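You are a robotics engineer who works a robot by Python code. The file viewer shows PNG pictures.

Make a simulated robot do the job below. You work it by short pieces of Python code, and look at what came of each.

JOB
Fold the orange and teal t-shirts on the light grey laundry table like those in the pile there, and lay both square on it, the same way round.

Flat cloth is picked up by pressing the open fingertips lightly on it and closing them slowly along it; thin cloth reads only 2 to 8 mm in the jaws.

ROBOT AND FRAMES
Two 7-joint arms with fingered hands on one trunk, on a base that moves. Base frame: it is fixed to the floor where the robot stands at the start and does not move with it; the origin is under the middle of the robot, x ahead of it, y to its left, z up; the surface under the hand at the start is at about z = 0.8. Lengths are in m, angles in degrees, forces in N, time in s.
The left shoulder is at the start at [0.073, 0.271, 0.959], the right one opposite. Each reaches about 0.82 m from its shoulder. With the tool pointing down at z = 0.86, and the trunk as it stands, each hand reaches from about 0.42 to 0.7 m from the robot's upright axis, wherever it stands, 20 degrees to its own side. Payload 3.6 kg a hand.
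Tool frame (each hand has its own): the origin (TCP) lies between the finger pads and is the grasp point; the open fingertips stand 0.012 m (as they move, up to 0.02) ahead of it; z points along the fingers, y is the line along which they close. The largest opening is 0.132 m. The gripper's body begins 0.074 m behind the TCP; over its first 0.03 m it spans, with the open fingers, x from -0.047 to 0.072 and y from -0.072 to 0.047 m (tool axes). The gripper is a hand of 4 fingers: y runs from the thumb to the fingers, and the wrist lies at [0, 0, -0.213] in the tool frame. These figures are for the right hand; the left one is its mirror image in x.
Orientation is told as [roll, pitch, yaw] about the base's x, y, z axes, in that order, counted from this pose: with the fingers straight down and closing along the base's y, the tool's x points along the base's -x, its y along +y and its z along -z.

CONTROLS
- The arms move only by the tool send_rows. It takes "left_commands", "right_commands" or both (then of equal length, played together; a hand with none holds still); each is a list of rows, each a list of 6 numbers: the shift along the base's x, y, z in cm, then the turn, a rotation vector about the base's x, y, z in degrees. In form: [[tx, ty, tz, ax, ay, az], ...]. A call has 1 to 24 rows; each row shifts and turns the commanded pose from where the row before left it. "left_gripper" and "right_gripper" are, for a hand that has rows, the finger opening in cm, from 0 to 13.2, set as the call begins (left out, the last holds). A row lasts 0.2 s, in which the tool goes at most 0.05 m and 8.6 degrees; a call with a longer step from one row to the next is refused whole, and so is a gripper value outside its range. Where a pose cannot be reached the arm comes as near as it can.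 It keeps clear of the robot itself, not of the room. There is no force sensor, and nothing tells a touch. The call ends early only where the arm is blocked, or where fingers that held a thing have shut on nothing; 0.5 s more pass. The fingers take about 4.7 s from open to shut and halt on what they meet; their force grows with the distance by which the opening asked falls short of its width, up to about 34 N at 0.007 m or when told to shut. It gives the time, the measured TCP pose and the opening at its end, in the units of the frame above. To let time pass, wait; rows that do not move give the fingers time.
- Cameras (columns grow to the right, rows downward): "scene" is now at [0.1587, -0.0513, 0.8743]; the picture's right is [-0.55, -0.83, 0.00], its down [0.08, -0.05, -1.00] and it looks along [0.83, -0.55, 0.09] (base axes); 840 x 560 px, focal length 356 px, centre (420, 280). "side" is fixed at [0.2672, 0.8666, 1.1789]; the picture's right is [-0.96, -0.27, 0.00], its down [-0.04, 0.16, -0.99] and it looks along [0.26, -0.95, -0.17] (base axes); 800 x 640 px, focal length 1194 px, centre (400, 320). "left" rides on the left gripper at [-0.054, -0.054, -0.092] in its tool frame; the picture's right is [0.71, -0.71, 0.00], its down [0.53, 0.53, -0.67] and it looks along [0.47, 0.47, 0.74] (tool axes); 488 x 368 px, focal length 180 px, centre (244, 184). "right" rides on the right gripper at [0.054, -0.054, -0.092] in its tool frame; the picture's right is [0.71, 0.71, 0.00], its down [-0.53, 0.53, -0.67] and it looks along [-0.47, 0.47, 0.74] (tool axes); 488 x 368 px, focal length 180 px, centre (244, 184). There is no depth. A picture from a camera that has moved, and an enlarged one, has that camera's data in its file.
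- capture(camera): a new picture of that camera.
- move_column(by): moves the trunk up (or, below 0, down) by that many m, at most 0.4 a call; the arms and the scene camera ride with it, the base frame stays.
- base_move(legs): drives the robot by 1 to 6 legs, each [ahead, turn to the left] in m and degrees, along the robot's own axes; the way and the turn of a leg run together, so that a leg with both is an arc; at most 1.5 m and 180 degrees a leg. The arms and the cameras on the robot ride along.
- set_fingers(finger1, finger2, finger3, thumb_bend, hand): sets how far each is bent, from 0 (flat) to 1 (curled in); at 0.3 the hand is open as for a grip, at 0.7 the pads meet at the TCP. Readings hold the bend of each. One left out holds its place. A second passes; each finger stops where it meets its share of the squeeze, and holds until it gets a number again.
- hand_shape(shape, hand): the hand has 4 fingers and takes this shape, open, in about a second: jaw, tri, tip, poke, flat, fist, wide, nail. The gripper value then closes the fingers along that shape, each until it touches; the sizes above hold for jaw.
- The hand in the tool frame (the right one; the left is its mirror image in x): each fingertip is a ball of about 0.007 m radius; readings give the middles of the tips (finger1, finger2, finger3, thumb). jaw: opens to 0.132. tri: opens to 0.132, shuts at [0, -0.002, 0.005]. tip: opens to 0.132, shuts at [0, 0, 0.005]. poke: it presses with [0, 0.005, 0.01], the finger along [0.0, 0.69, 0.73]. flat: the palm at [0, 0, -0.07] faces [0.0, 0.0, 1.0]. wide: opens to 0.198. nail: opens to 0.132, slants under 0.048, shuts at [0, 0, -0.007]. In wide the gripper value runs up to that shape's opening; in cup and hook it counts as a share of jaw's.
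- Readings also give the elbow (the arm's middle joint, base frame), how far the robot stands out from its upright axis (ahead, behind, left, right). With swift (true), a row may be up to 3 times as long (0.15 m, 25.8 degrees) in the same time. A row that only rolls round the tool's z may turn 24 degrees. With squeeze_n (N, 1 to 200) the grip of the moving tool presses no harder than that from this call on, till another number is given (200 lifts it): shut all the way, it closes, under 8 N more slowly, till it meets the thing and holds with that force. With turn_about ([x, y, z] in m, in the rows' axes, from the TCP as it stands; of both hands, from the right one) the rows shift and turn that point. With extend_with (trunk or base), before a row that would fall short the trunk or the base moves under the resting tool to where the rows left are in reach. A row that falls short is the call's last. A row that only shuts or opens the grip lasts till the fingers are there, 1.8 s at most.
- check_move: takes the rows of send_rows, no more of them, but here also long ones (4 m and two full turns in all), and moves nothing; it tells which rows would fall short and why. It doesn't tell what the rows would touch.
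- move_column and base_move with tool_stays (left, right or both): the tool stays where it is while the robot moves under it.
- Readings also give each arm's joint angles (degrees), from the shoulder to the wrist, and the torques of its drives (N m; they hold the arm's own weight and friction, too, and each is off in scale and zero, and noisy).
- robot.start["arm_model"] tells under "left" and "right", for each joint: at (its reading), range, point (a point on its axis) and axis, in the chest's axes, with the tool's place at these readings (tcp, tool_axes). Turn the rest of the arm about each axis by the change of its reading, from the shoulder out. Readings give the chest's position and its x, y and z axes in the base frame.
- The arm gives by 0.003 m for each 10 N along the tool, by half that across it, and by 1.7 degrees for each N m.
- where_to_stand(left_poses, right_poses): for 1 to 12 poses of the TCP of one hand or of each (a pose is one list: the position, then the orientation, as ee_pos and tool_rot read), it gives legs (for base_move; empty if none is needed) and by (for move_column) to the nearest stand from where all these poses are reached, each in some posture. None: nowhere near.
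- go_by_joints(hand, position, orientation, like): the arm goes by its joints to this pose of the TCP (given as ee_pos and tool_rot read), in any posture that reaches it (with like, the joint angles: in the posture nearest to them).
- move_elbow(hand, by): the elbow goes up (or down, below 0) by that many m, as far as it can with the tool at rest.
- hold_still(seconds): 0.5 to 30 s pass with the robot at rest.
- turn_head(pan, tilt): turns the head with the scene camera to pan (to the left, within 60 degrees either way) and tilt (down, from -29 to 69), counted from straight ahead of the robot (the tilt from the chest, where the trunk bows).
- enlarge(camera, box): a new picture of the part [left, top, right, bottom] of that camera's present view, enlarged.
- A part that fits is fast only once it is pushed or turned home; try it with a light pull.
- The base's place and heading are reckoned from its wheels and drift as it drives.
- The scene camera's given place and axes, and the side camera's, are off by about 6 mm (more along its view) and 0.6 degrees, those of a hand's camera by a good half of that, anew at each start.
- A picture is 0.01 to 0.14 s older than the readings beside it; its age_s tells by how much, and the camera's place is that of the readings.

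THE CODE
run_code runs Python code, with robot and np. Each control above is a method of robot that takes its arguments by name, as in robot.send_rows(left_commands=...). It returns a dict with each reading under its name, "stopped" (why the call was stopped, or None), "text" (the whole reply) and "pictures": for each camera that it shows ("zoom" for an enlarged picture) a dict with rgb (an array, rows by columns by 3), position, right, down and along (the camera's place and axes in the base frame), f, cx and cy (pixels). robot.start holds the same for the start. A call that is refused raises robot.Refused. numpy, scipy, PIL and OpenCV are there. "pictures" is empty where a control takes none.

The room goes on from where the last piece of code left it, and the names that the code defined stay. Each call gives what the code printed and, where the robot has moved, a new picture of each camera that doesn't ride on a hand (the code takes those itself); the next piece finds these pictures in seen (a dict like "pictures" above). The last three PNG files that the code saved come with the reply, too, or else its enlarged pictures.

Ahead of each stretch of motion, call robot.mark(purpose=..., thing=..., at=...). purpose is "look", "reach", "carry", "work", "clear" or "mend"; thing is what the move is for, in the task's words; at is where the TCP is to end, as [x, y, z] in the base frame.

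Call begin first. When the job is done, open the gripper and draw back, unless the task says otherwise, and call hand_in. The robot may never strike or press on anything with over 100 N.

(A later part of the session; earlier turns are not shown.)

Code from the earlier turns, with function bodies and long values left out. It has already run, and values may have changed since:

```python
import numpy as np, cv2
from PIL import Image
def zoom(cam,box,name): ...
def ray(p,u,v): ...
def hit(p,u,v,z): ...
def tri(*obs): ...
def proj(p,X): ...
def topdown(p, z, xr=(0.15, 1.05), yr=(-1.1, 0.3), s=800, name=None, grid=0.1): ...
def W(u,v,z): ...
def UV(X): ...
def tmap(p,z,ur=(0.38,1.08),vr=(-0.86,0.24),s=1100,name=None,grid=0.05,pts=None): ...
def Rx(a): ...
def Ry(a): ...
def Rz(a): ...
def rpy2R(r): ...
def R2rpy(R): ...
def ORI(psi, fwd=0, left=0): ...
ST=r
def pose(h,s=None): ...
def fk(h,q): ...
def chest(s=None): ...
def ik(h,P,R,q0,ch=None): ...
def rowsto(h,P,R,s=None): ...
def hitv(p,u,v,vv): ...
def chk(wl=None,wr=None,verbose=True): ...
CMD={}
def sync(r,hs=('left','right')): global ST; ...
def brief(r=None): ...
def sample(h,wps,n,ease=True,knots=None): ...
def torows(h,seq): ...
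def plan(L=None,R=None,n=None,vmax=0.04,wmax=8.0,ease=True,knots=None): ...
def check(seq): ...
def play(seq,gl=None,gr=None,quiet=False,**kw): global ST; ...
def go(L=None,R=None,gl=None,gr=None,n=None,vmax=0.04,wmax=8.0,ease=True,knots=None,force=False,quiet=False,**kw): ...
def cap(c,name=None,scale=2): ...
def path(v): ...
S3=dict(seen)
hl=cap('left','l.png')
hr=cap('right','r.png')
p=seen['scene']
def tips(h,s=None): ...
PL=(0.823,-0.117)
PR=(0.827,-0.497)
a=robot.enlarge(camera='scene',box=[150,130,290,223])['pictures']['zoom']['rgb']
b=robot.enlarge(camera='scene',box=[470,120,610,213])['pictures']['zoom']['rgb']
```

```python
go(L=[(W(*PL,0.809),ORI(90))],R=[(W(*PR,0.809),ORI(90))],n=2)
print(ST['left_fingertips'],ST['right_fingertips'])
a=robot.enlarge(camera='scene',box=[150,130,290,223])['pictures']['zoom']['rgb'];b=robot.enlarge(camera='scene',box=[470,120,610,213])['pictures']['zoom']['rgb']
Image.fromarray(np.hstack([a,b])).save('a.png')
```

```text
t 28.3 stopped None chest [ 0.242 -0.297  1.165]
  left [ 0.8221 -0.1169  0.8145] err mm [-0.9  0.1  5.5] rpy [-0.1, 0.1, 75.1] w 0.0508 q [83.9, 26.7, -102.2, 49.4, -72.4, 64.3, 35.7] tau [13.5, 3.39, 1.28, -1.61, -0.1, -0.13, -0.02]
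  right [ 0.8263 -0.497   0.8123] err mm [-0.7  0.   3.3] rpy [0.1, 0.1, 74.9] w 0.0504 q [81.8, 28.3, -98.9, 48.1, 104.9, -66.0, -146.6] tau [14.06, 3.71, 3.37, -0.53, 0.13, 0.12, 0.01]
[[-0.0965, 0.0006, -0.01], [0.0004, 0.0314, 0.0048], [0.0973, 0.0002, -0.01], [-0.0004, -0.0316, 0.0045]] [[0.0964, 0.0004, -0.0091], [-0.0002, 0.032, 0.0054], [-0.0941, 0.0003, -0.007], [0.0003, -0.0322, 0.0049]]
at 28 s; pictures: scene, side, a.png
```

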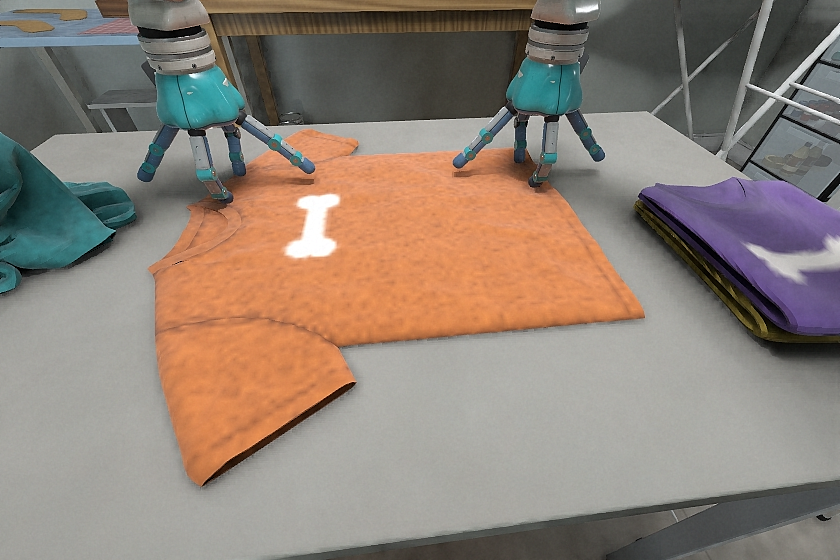

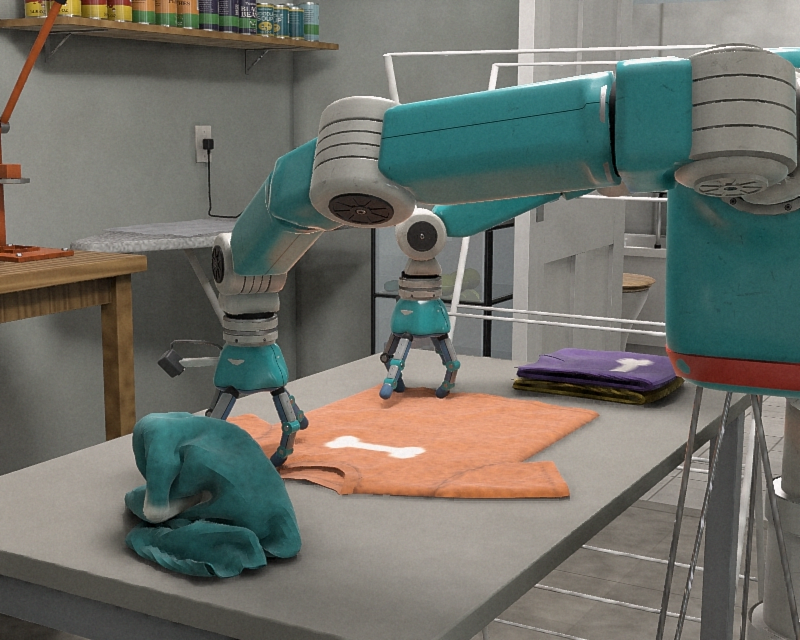

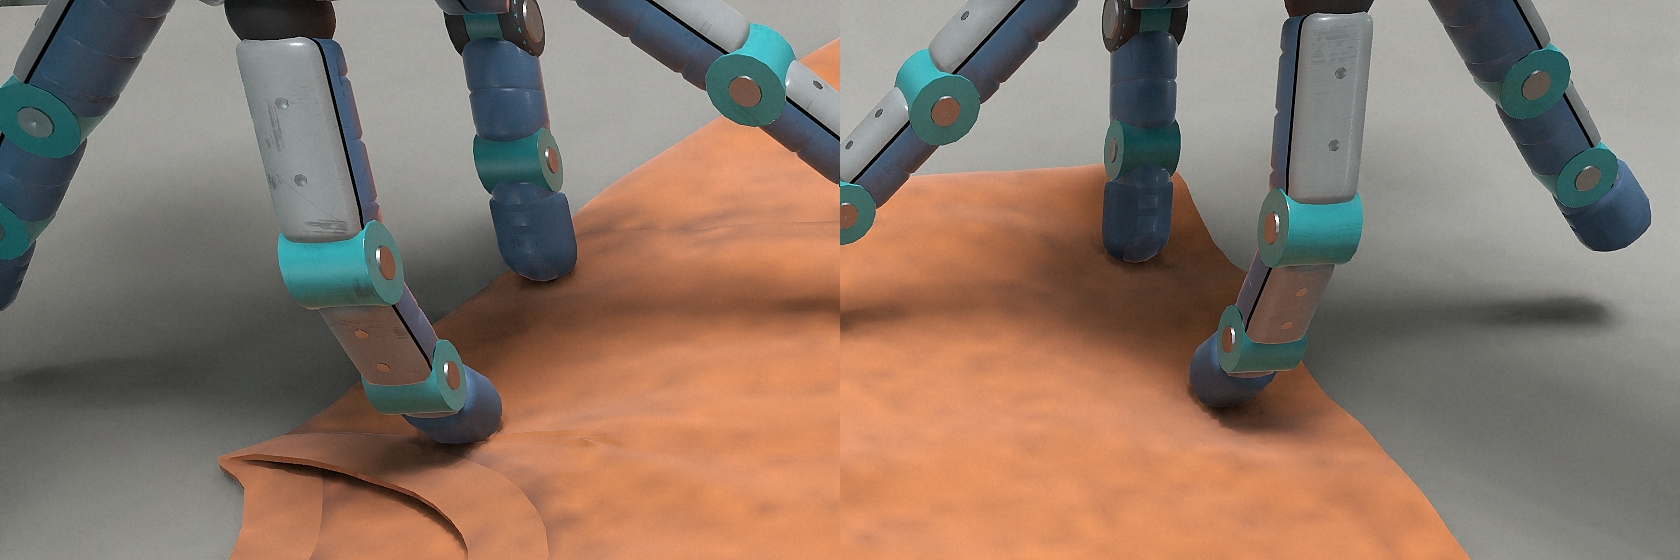

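```python
def hold(n,gl=None,gr=None,hs=None,**kw):
    hs=hs or [h for h,g in (('left',gl),('right',gr)) if g is not None]
    return play({h:[CMD[h]]*n for h in hs},gl,gr,**kw)
def zt(h,cam='scene',half=70):
    p=cap(cam);(u,v),_=proj(p,np.array(ST[h+'_ee_pos']));H,Wd=p['rgb'].shape[:2];hh=half*H/Wd
    u=np.clip(u,half,Wd-half);v=np.clip(v,hh,H-hh)
    return robot.enlarge(camera=cam,box=[int(u-half),int(v-hh),int(u+half),int(v+hh)])['pictures']['zoom']['rgb']
def both(name='a.png',half=70): Image.fromarray(np.hstack([zt('left',half=half),zt('right',half=half)])).save(name)
def hands(name='h.png'):
    a=cap('left');b=cap('right');Image.fromarray(np.hstack([a['rgb'],b['rgb']])).resize((1562,589),Image.LANCZOS).save(name);return a,b
hold(10,0,0)
both();hands();
```

```text
t 32.9 stopped None chest [ 0.242 -0.297  1.165]
  left [ 0.8219 -0.1172  0.8148] err mm [-1.1 -0.2  5.8] rpy [-0.1, 0.2, 75.1] w 0.0 q [83.9, 26.7, -102.2, 49.4, -72.3, 64.3, 35.7] tau [13.06, 3.87, 0.89, -1.55, -0.26, -0.09, -0.03]
  right [ 0.8263 -0.4962  0.8138] err mm [-0.7  0.8  4.8] rpy [0.1, 0.0, 74.9] w 0.0 q [82.0, 28.4, -98.8, 48.3, 105.0, -66.0, -146.6] tau [13.19, 3.68, 2.93, -0.92, -0.13, 0.08, -0.02]
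at 33 s; pictures: scene, side, a.png, h.png
```

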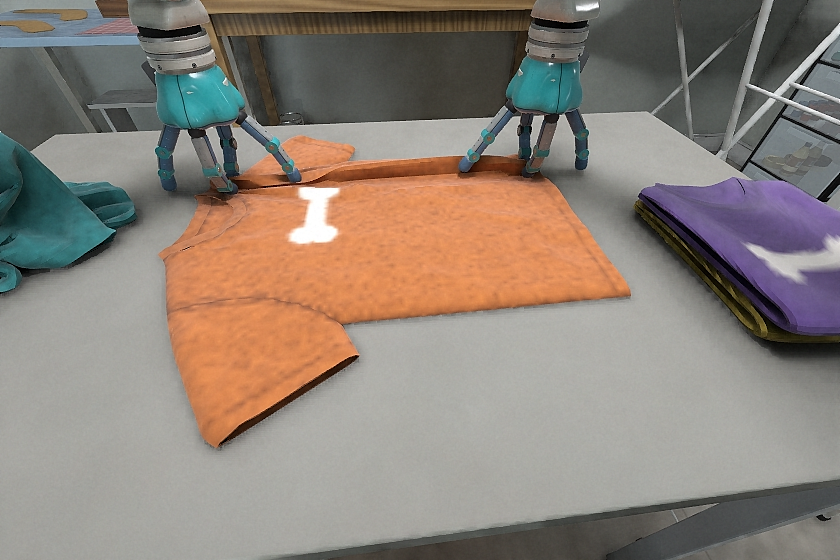

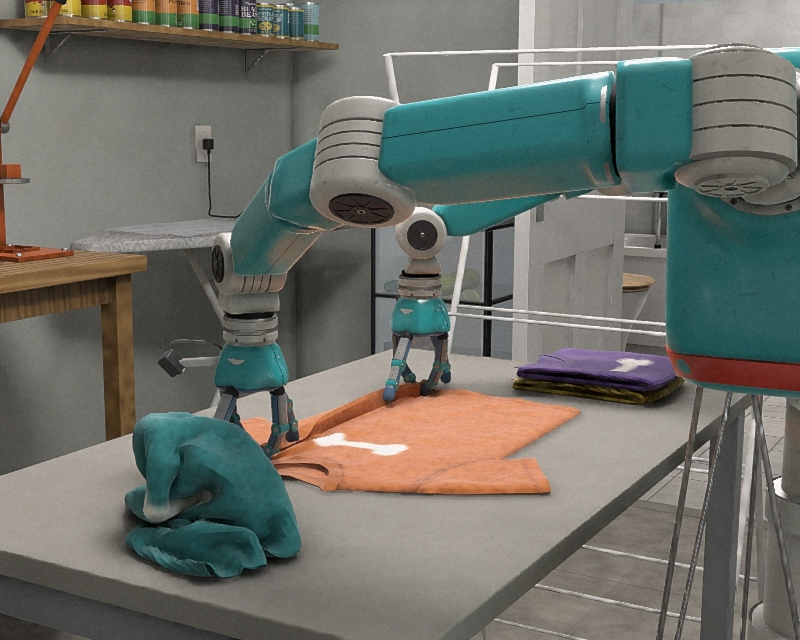

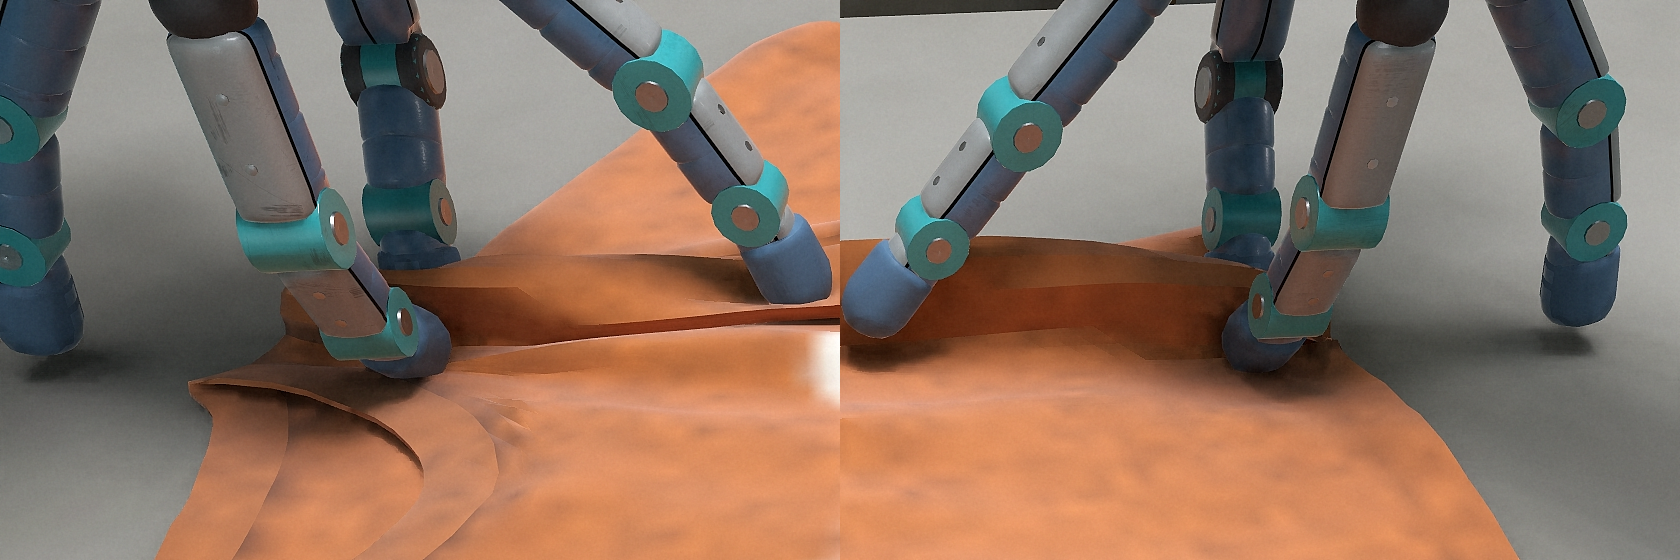

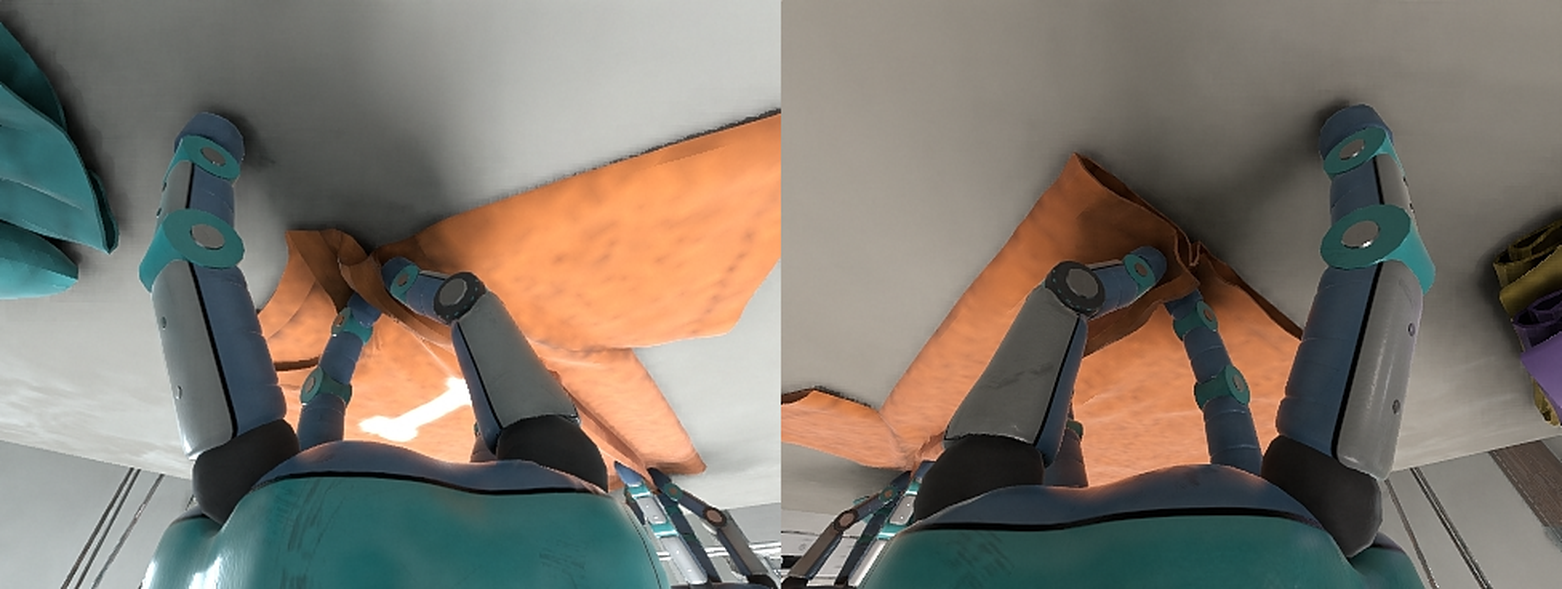

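```python
print(ST['left_fingertips'],ST['right_fingertips'],ST['left_bend'],ST['right_bend'])
zoom('right',[160,85,340,220],'a.png');zoom('left',[150,115,310,235],'b.png');
```

```text
[[-0.0754, -0.0005, 0.0043], [-0.0002, 0.0121, 0.0054], [0.0757, 0.0004, 0.0019], [-0.0003, -0.0025, 0.0048]] [[0.0754, 0.0, 0.0038], [0.0003, 0.0053, 0.0069], [-0.0849, 0.0, 0.0006], [0.0, -0.0078, 0.0062]] [0.28, 0.67, 0.27, 0.7] [0.28, 0.7, 0.17, 0.7]
at 33 s; pictures: a.png, b.png
```

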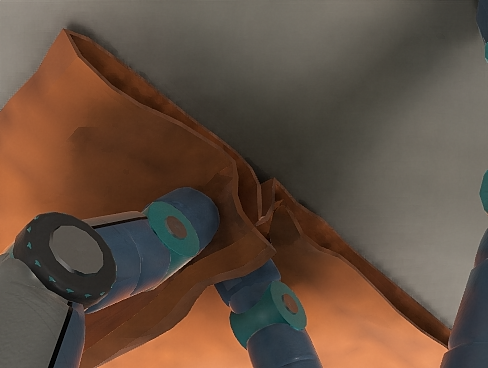

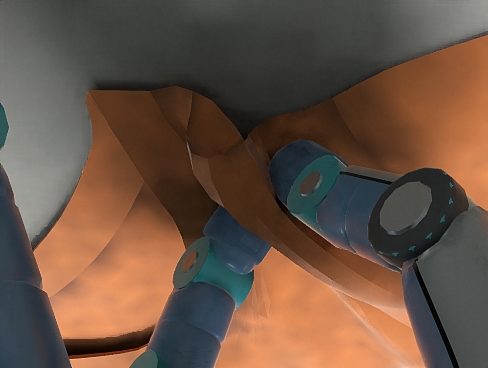

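```python
robot.mark(purpose="work",thing="orange t-shirt",at=W(0.88,-0.49,1.19).tolist())
go(L=[(W(0.823,-0.116,0.87),ORI(90)),(W(0.83,-0.112,1.0),ORI(90,10))],R=[(W(0.827,-0.498,0.87),ORI(90)),(W(0.83,-0.496,1.0),ORI(90,10))],vmax=0.025)
hands();
```

```text
t 35.4 stopped None chest [ 0.243 -0.297  1.166]
  left [ 0.8287 -0.1118  1.0011] err mm [-1.3  0.2  1.1] rpy [-9.8, 0.2, 75.2] w 0.0 q [102.2, 43.2, -99.4, 72.9, -74.4, 69.2, 47.1] tau [16.68, 4.79, 3.71, -2.56, -0.29, -0.01, 0.03]
  right [ 0.8302 -0.4958  1.0008] err mm [0.2 0.2 0.8] rpy [-9.8, 0.1, 75.0] w 0.0 q [101.3, 45.0, -98.6, 73.4, 104.5, -69.8, -134.2] tau [15.17, 3.9, 5.28, -2.11, -0.16, -0.09, -0.02]
at 36 s; pictures: scene, side, h.png
```

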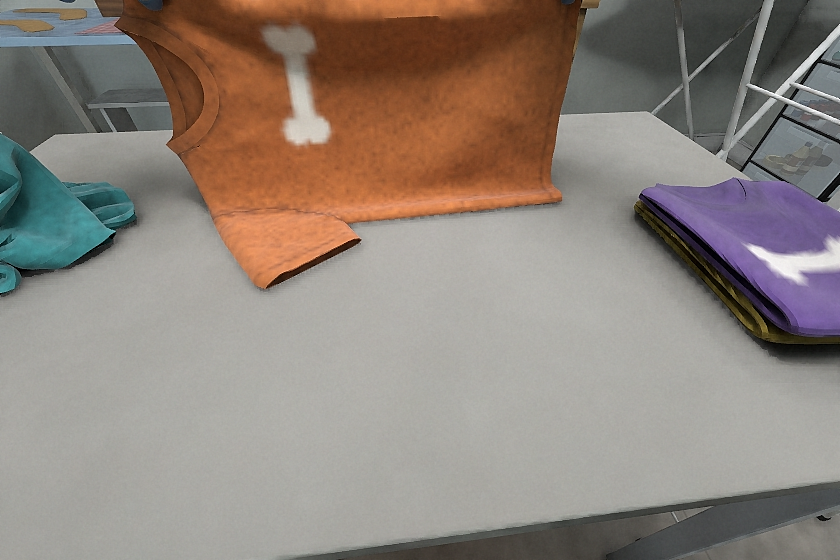

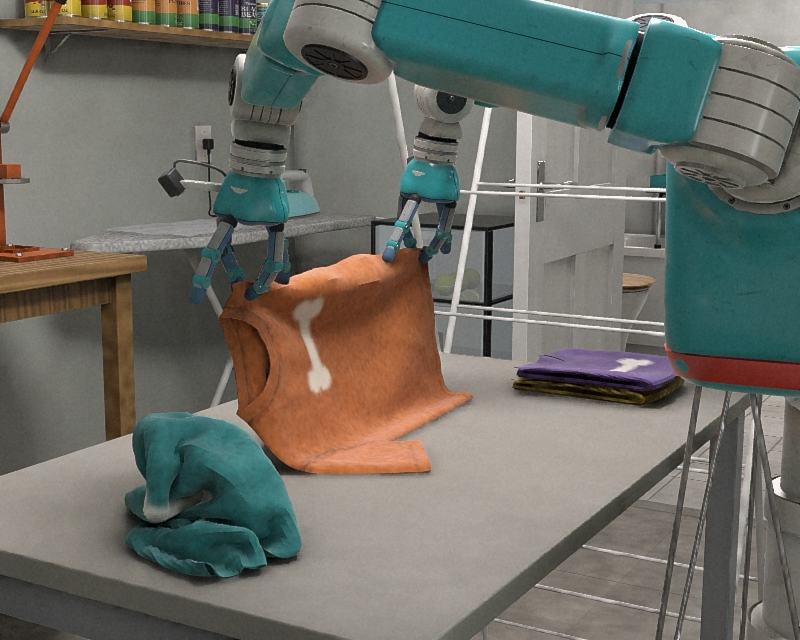

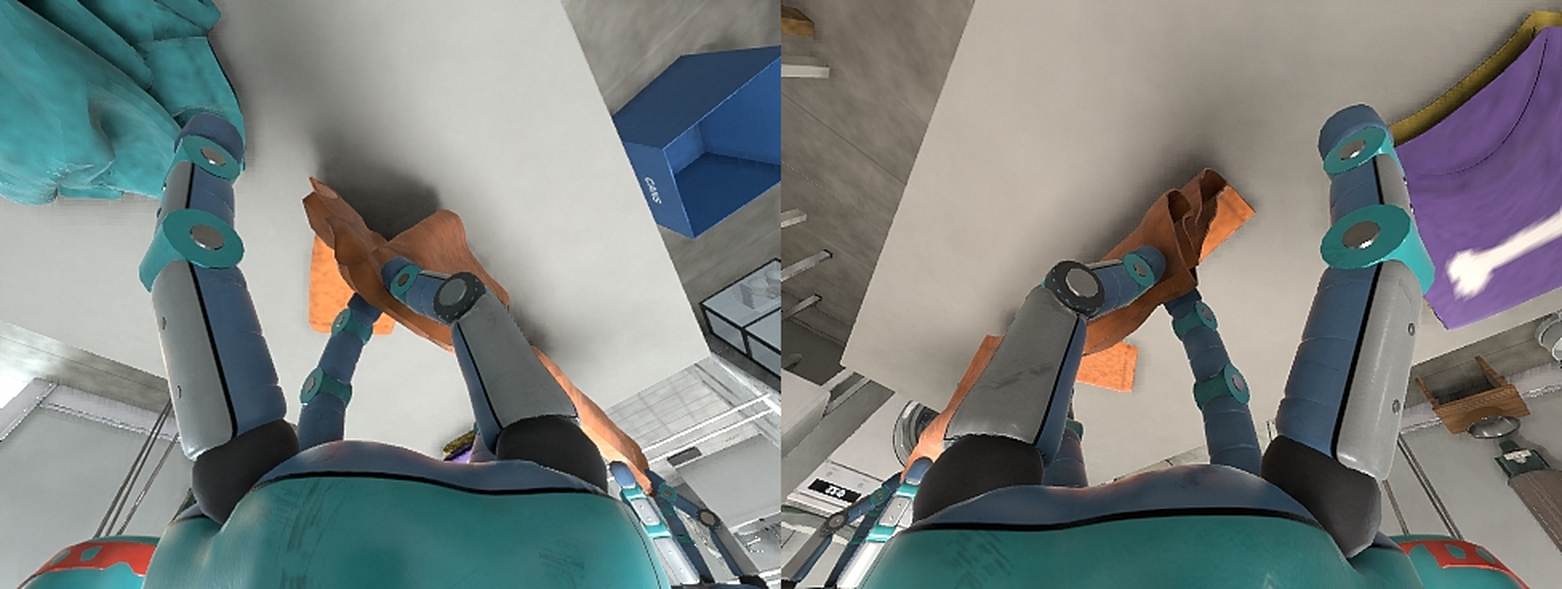

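```python
r=robot.move_column(by=0.11);sync(r);print(r['stopped'])
go(L=[(W(0.885,-0.100,1.165),ORI(90,22))],R=[(W(0.885,-0.488,1.165),ORI(90,22))],vmax=0.02)
hands();
def lay(v): return [(W(0.84,v+0.003,1.12),ORI(90,22)),(W(0.70,v+0.01,0.965),ORI(90,22)),(W(0.585,v+0.012,0.845),ORI(90,22)),(W(0.54,v+0.012,0.825),ORI(90,22))]
seq=plan(lay(-0.100),lay(-0.488),vmax=0.03);print(len(seq['left']),check(seq))
```

```text
None
t 40.6 stopped None chest [ 0.239 -0.297  1.276]
  left [ 0.884  -0.0998  1.1658] err mm [-1.   0.2  0.8] rpy [-22.2, -0.4, 74.7] w 0.0 q [97.9, 42.8, -86.8, 66.3, -89.1, 71.2, 44.5] tau [16.29, 5.62, 3.57, -2.24, -0.46, 0.03, 0.0]
  right [ 0.8844 -0.4881  1.1658] err mm [-0.6 -0.1  0.8] rpy [-22.1, -0.2, 75.1] w 0.0 q [85.1, 38.6, -60.4, 65.6, 71.6, -85.0, -137.2] tau [15.77, 5.86, 5.45, 0.25, -0.47, -0.05, 0.04]
21 every row is in reach
at 42 s; pictures: scene, side, h.png
```

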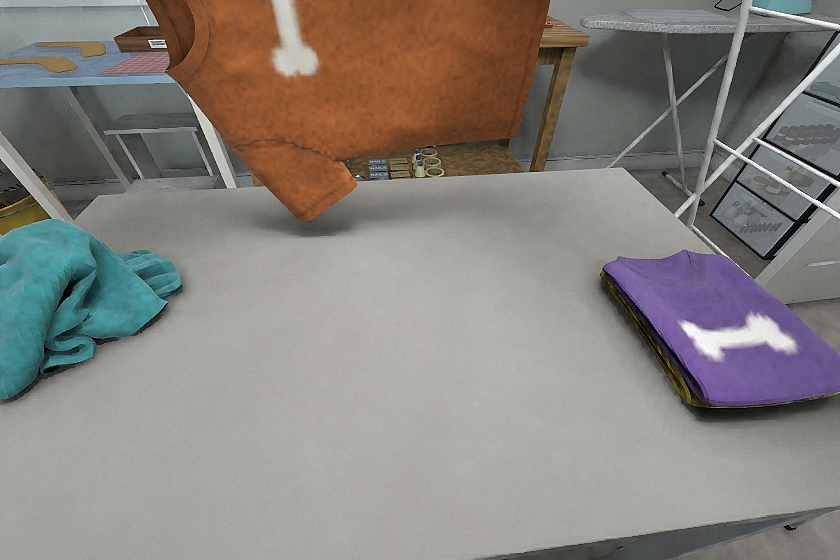

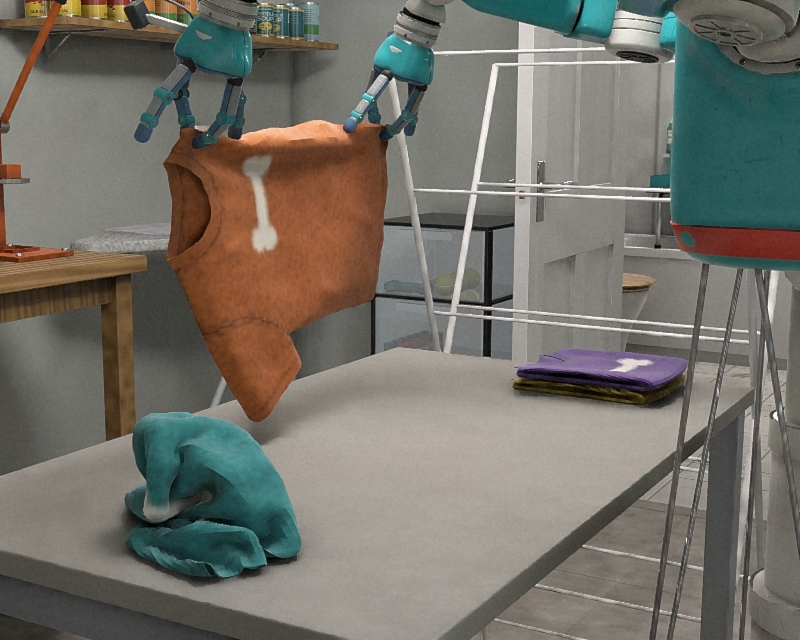

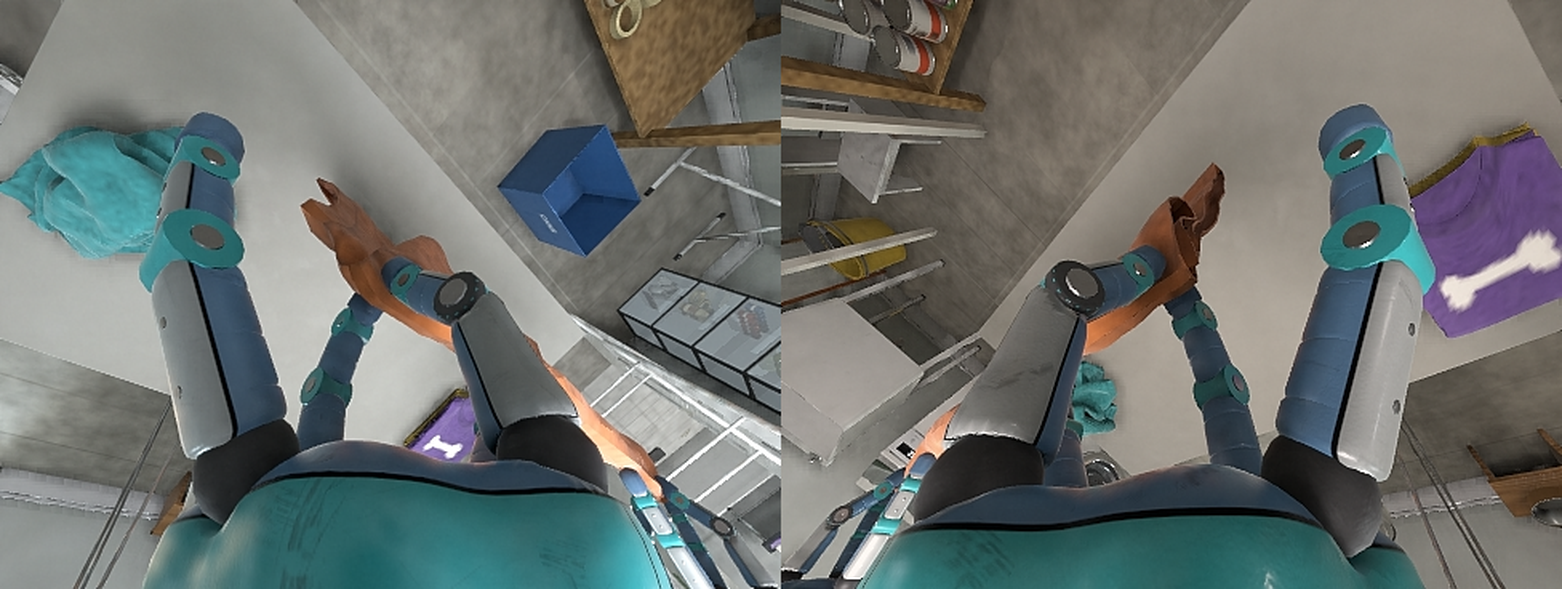

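```python
def lay(v): return [(W(0.85,v+0.002,1.125),ORI(90,22)),(W(0.70,v+0.012,0.965),ORI(90,22)),(W(0.585,v+0.018,0.848),ORI(90,22)),(W(0.54,v+0.02,0.824),ORI(90,22))]
robot.mark(purpose="work",thing="orange t-shirt",at=W(0.54,-0.468,0.824).tolist())
go(lay(-0.100),lay(-0.488),vmax=0.028)
hands();
```

```text
t 47.1 stopped None chest [ 0.239 -0.297  1.276]
  left [ 0.5394 -0.0796  0.8248] err mm [-0.6  0.4  0.8] rpy [-22.0, 0.0, 74.7] w 0.0 q [55.8, 49.2, -108.1, 125.6, -162.3, 70.9, 112.2] tau [10.24, 4.3, 1.91, 2.25, -0.09, 0.31, -0.02]
  right [ 0.5399 -0.4678  0.8251] err mm [-0.1  0.2  1.1] rpy [-22.1, -0.2, 75.0] w 0.0 q [38.5, 42.8, -86.9, 123.2, 16.8, -82.0, -83.7] tau [8.56, 3.11, 4.09, 2.99, -0.14, -0.34, -0.05]
at 47 s; pictures: scene, side, h.png
```

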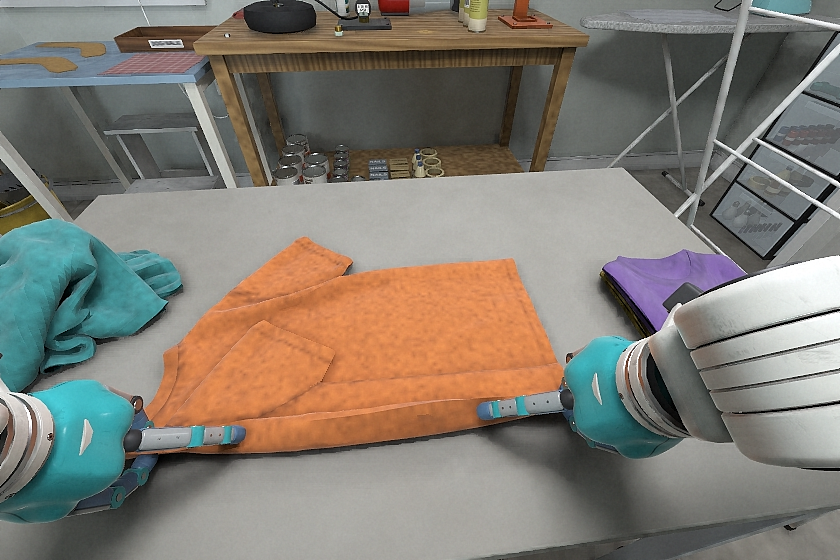

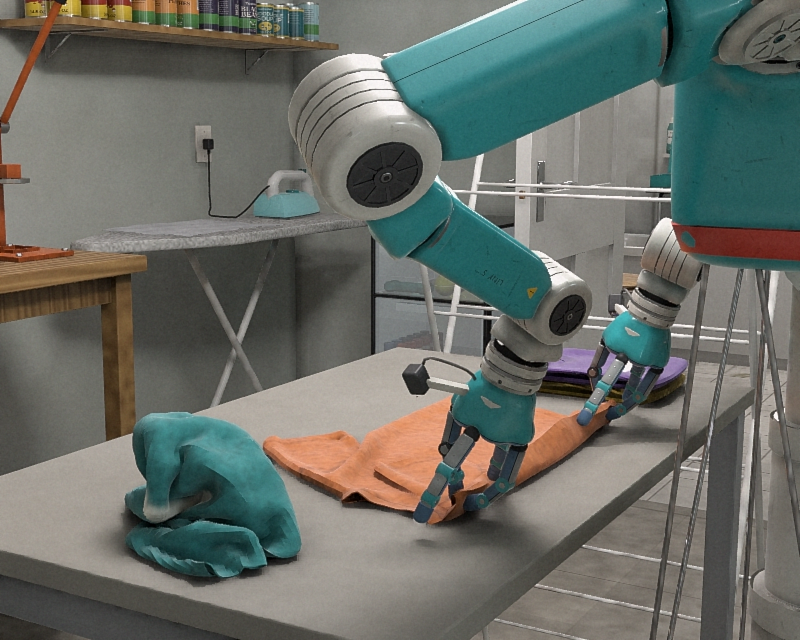

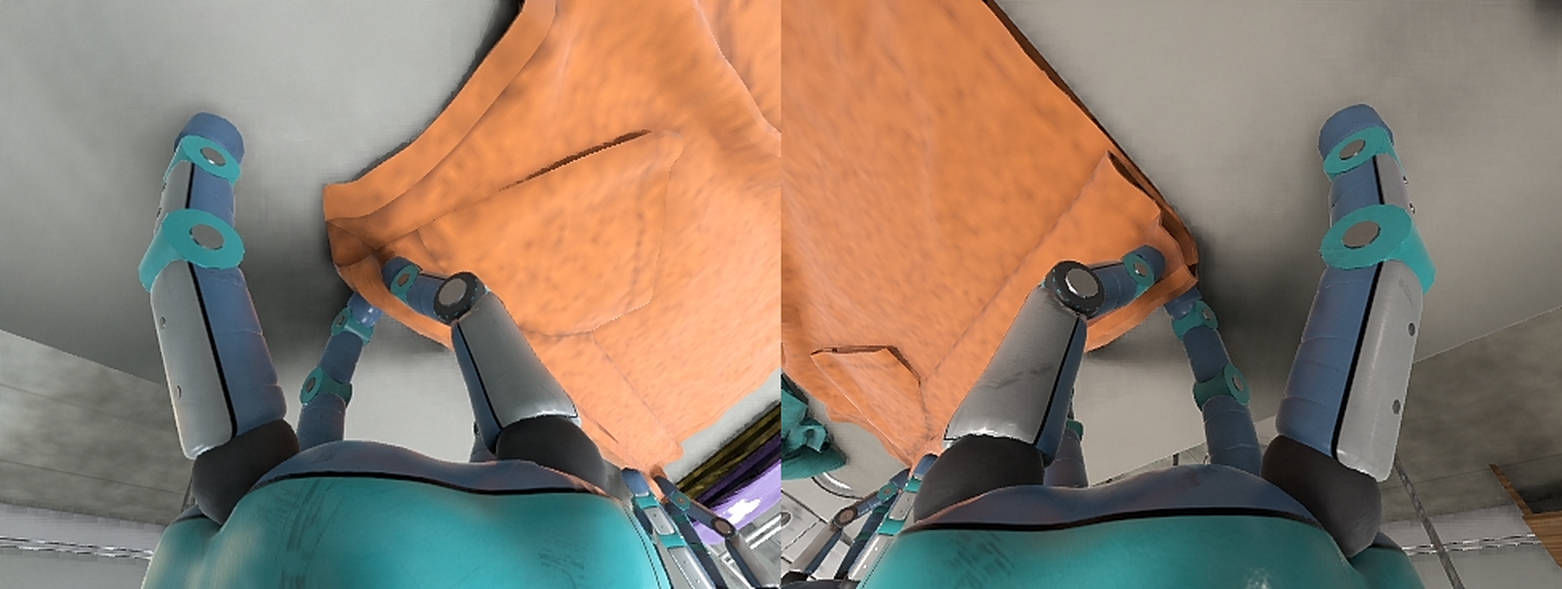

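```python
robot.mark(purpose="clear",thing="orange t-shirt",at=W(0.66,-0.47,0.93).tolist())
go([(W(0.522,-0.080,0.826),ORI(90,22))],[(W(0.522,-0.468,0.826),ORI(90,22))],gl=3.5,gr=3.5,n=6,quiet=True)
go([(W(0.515,-0.080,0.86),ORI(90,20)),(W(0.58,-0.07,0.92),ORI(90,15)),(W(0.68,-0.07,0.96),ORI(90,12))],[(W(0.515,-0.468,0.86),ORI(90,20)),(W(0.58,-0.47,0.92),ORI(90,12)),(W(0.68,-0.47,0.96),ORI(90,5))],gl=4.5,gr=4.5,vmax=0.03)
p=cap('scene');tmap(p,0.802,name='a.png');hands();
```

```text
t 52.3 stopped None chest [ 0.239 -0.297  1.277]
  left [ 0.6785 -0.069   0.9602] err mm [-1.5  1.   0.2] rpy [-12.4, -0.4, 74.9] w 0.0462 q [99.3, 51.4, -122.5, 112.9, -106.3, 43.6, 87.0] tau [13.36, 3.65, 2.91, -0.67, -0.27, -0.11, 0.04]
  right [ 0.6799 -0.4705  0.961 ] err mm [-0.1 -0.5  1. ] rpy [-5.1, -0.3, 75.0] w 0.0464 q [60.2, 44.6, -66.5, 104.4, 67.4, -85.8, -110.5] tau [12.51, 4.12, 6.13, 1.45, -0.04, -0.04, -0.01]
at 52 s; pictures: scene, side, a.png, h.png
```

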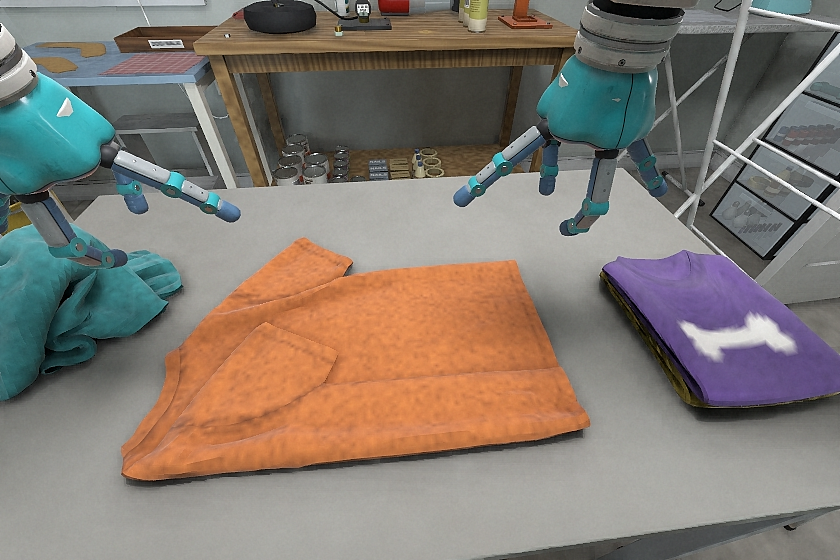

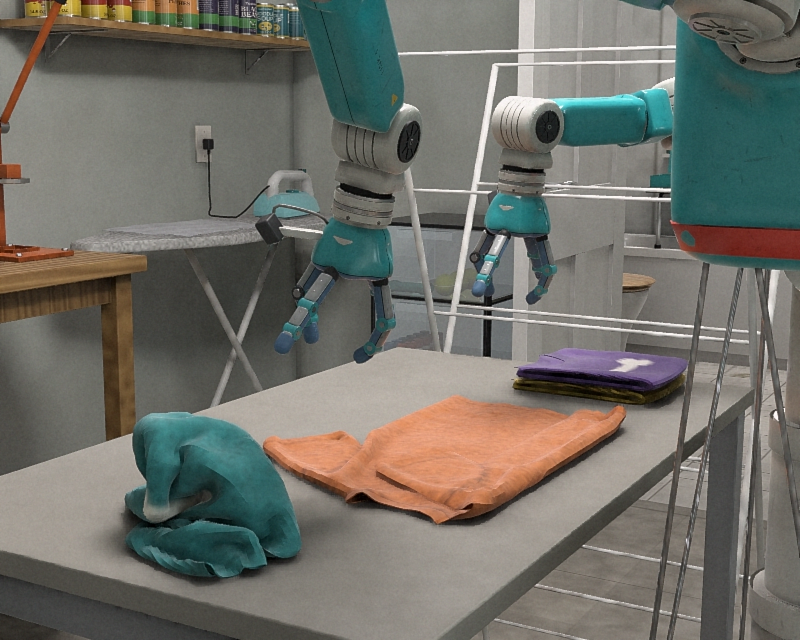

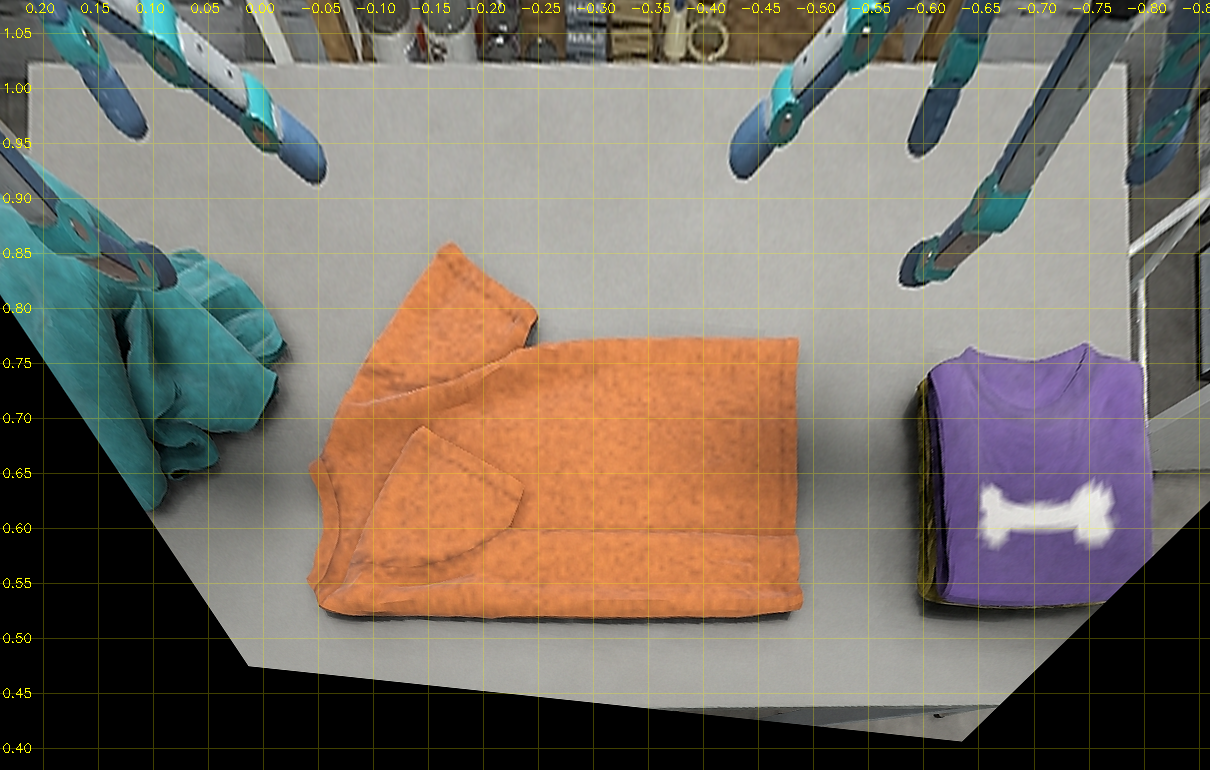

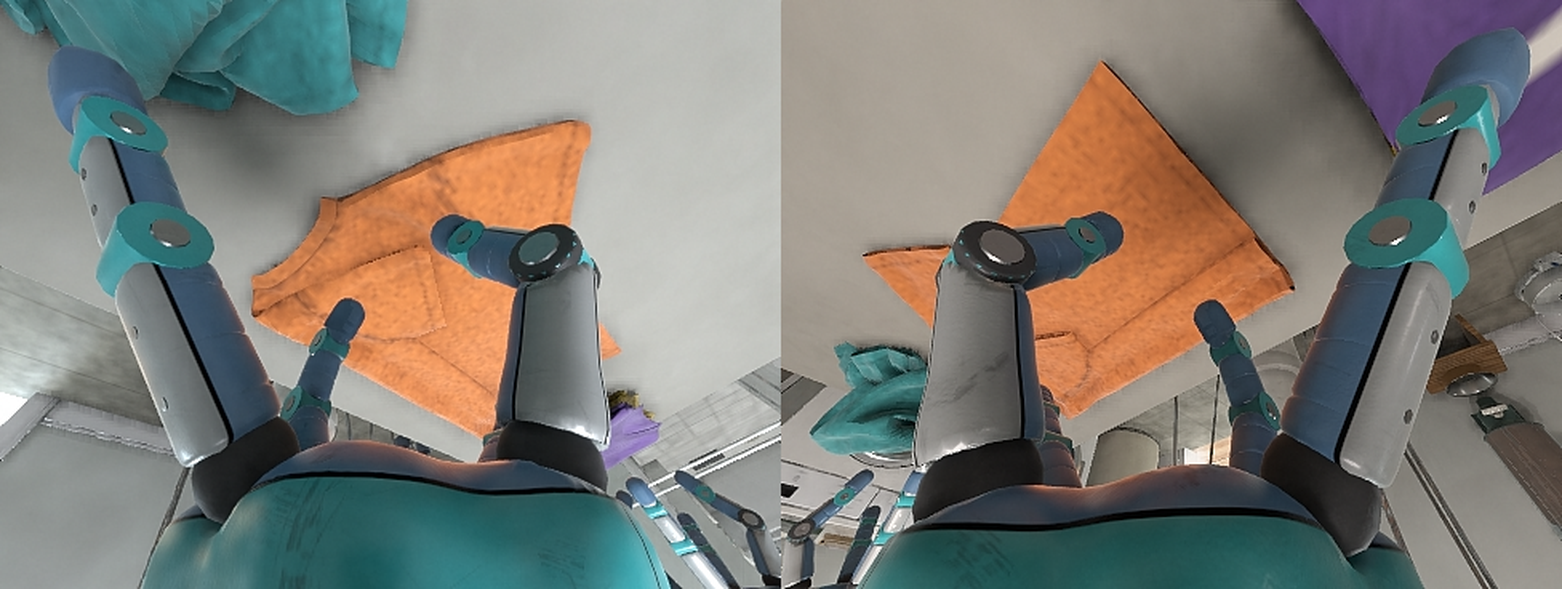

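```python
robot.mark(purpose="reach",thing="orange t-shirt",at=W(0.752,-0.465,0.812).tolist())
print(chk([(W(0.826,-0.172,0.81),ORI(90))],[(W(0.752,-0.465,0.81),ORI(90))]))
r=robot.move_column(by=-0.06);sync(r)
go([(W(0.78,-0.15,0.895),ORI(90,3)),(W(0.824,-0.172,0.855),ORI(90))],[(W(0.73,-0.466,0.89),ORI(90)),(W(0.752,-0.465,0.855),ORI(90))],gl=3.2,gr=3.0,vmax=0.03)
hl,hr=hands()
a=tmap(hl,0.802,ur=(0.62,0.92),vr=(-0.33,-0.02),s=1900,grid=0.05,pts=[(0.824+0.023,-0.172),(0.824-0.023,-0.172)]);b=tmap(hr,0.802,ur=(0.62,0.92),vr=(-0.61,-0.30),s=1900,grid=0.05,pts=[(0.752+0.022,-0.465),(0.752-0.022,-0.465)])
Image.fromarray(np.hstack([a,b])).save('a.png')
```

```text
left hand would fall short: row 1 (row 1: the arm is stretched; short by 0.024 m and 1.0 degrees; the last pose is in reach with the trunk moved by -0.1 m; with extend_with the robot looks for a place from which the rows are in reach)
left hand would fall short: row 1 (row 1: the arm is stretched; short by 0.024 m and 1.0 degrees; the last pose is in reach with the trunk moved by -0.1 m; with extend_with the robot looks for a place from which the rows are in reach)
t 55.8 stopped None chest [ 0.24  -0.297  1.216]
  left [ 0.824  -0.1721  0.8547] err mm [ 0.  -0.1 -0.3] rpy [0.0, -0.3, 75.2] w 0.0315 q [75.9, 15.0, -79.5, 36.3, -93.8, 74.4, 35.8] tau [17.78, 4.52, 1.87, -0.06, -0.15, -0.12, 0.06]
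  right [ 0.7522 -0.465   0.8533] err mm [ 0.2  0.  -1.7] rpy [0.1, 0.3, 75.0] w 0.0294 q [63.2, 33.2, -68.1, 74.9, 71.3, -81.8, -127.7] tau [14.3, 4.24, 5.63, 1.33, -0.01, 0.01, -0.06]
at 56 s; pictures: scene, side, h.png, a.png
```

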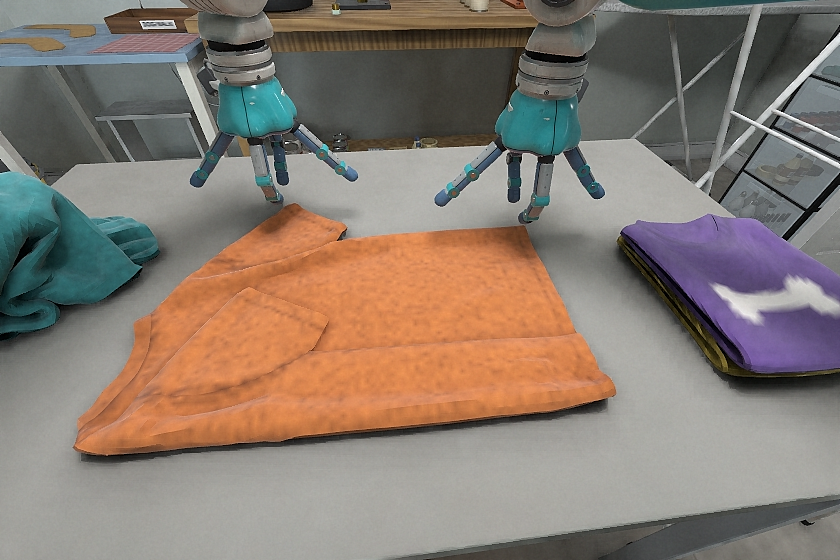

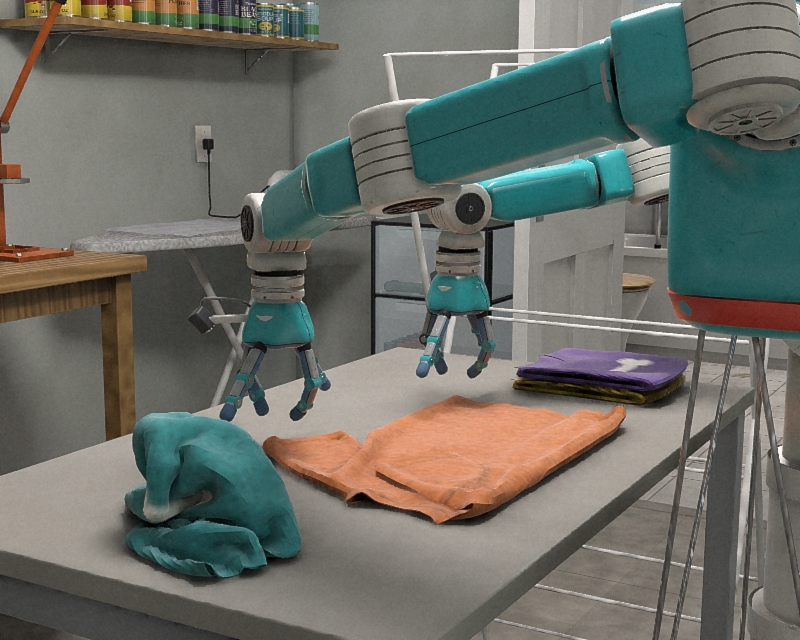

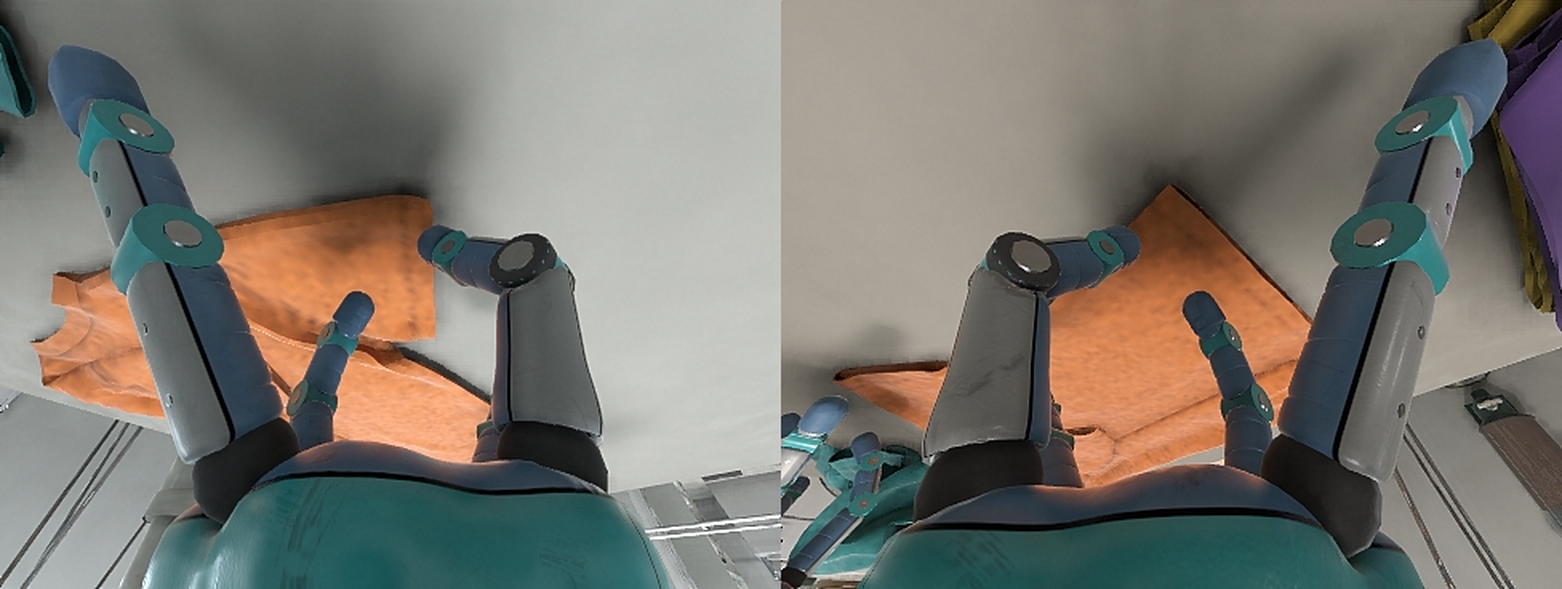

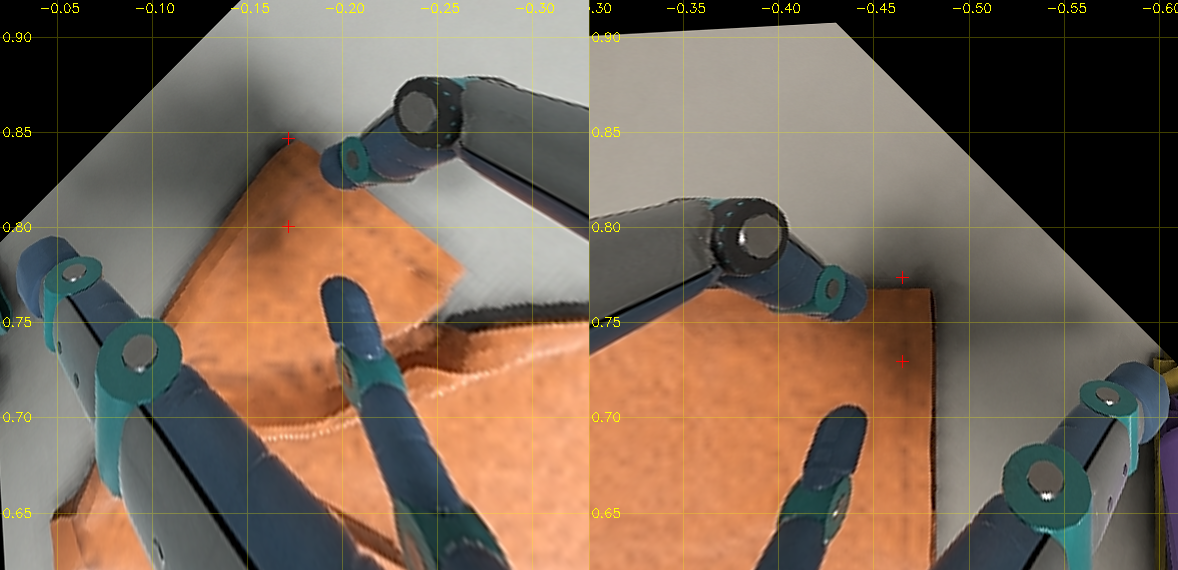

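```python
go([(W(0.818,-0.172,0.8105),ORI(90))],[(W(0.745,-0.464,0.8105),ORI(90))],vmax=0.015)
go([(W(0.804,-0.172,0.8105),ORI(90))],[(W(0.732,-0.464,0.8105),ORI(90))],gl=0,gr=0,n=6,ease=False,quiet=True)
hold(2,0,0)
both();hands();
```

```text
t 57.1 stopped None chest [ 0.239 -0.297  1.217]
  left [ 0.8199 -0.1721  0.8149] err mm [ 1.9 -0.1  4.4] rpy [-0.5, -0.3, 75.3] w 0.0338 q [73.0, 10.1, -80.2, 27.8, -94.4, 70.3, 31.8] tau [11.15, 2.63, 0.48, 0.25, 0.02, -0.1, 0.07]
  right [ 0.7445 -0.464   0.8105] err mm [-0.5 -0.   0. ] rpy [0.1, 0.4, 75.0] w 0.0297 q [60.0, 30.6, -69.8, 71.2, 68.5, -77.7, -128.7] tau [13.75, 3.28, 5.0, 1.59, 0.05, -0.04, -0.01]
t 60.0 stopped None chest [ 0.239 -0.297  1.216]
  left [ 0.8056 -0.1725  0.8153] err mm [ 1.6 -0.5  4.8] rpy [-0.4, -0.2, 75.3] w 0.0 q [72.0, 15.6, -81.4, 40.2, -95.9, 70.2, 39.1] tau [10.41, 2.54, 0.46, 0.26, 0.06, 0.14, 0.05]
  right [ 0.7323 -0.4635  0.8119] err mm [0.3 0.5 1.4] rpy [-0.1, 0.3, 75.0] w 0.0 q [59.1, 32.2, -69.9, 75.6, 67.7, -78.2, -126.0] tau [11.97, 3.13, 4.07, 1.39, 0.13, -0.1, -0.03]
at 60 s; pictures: scene, side, a.png, h.png
```

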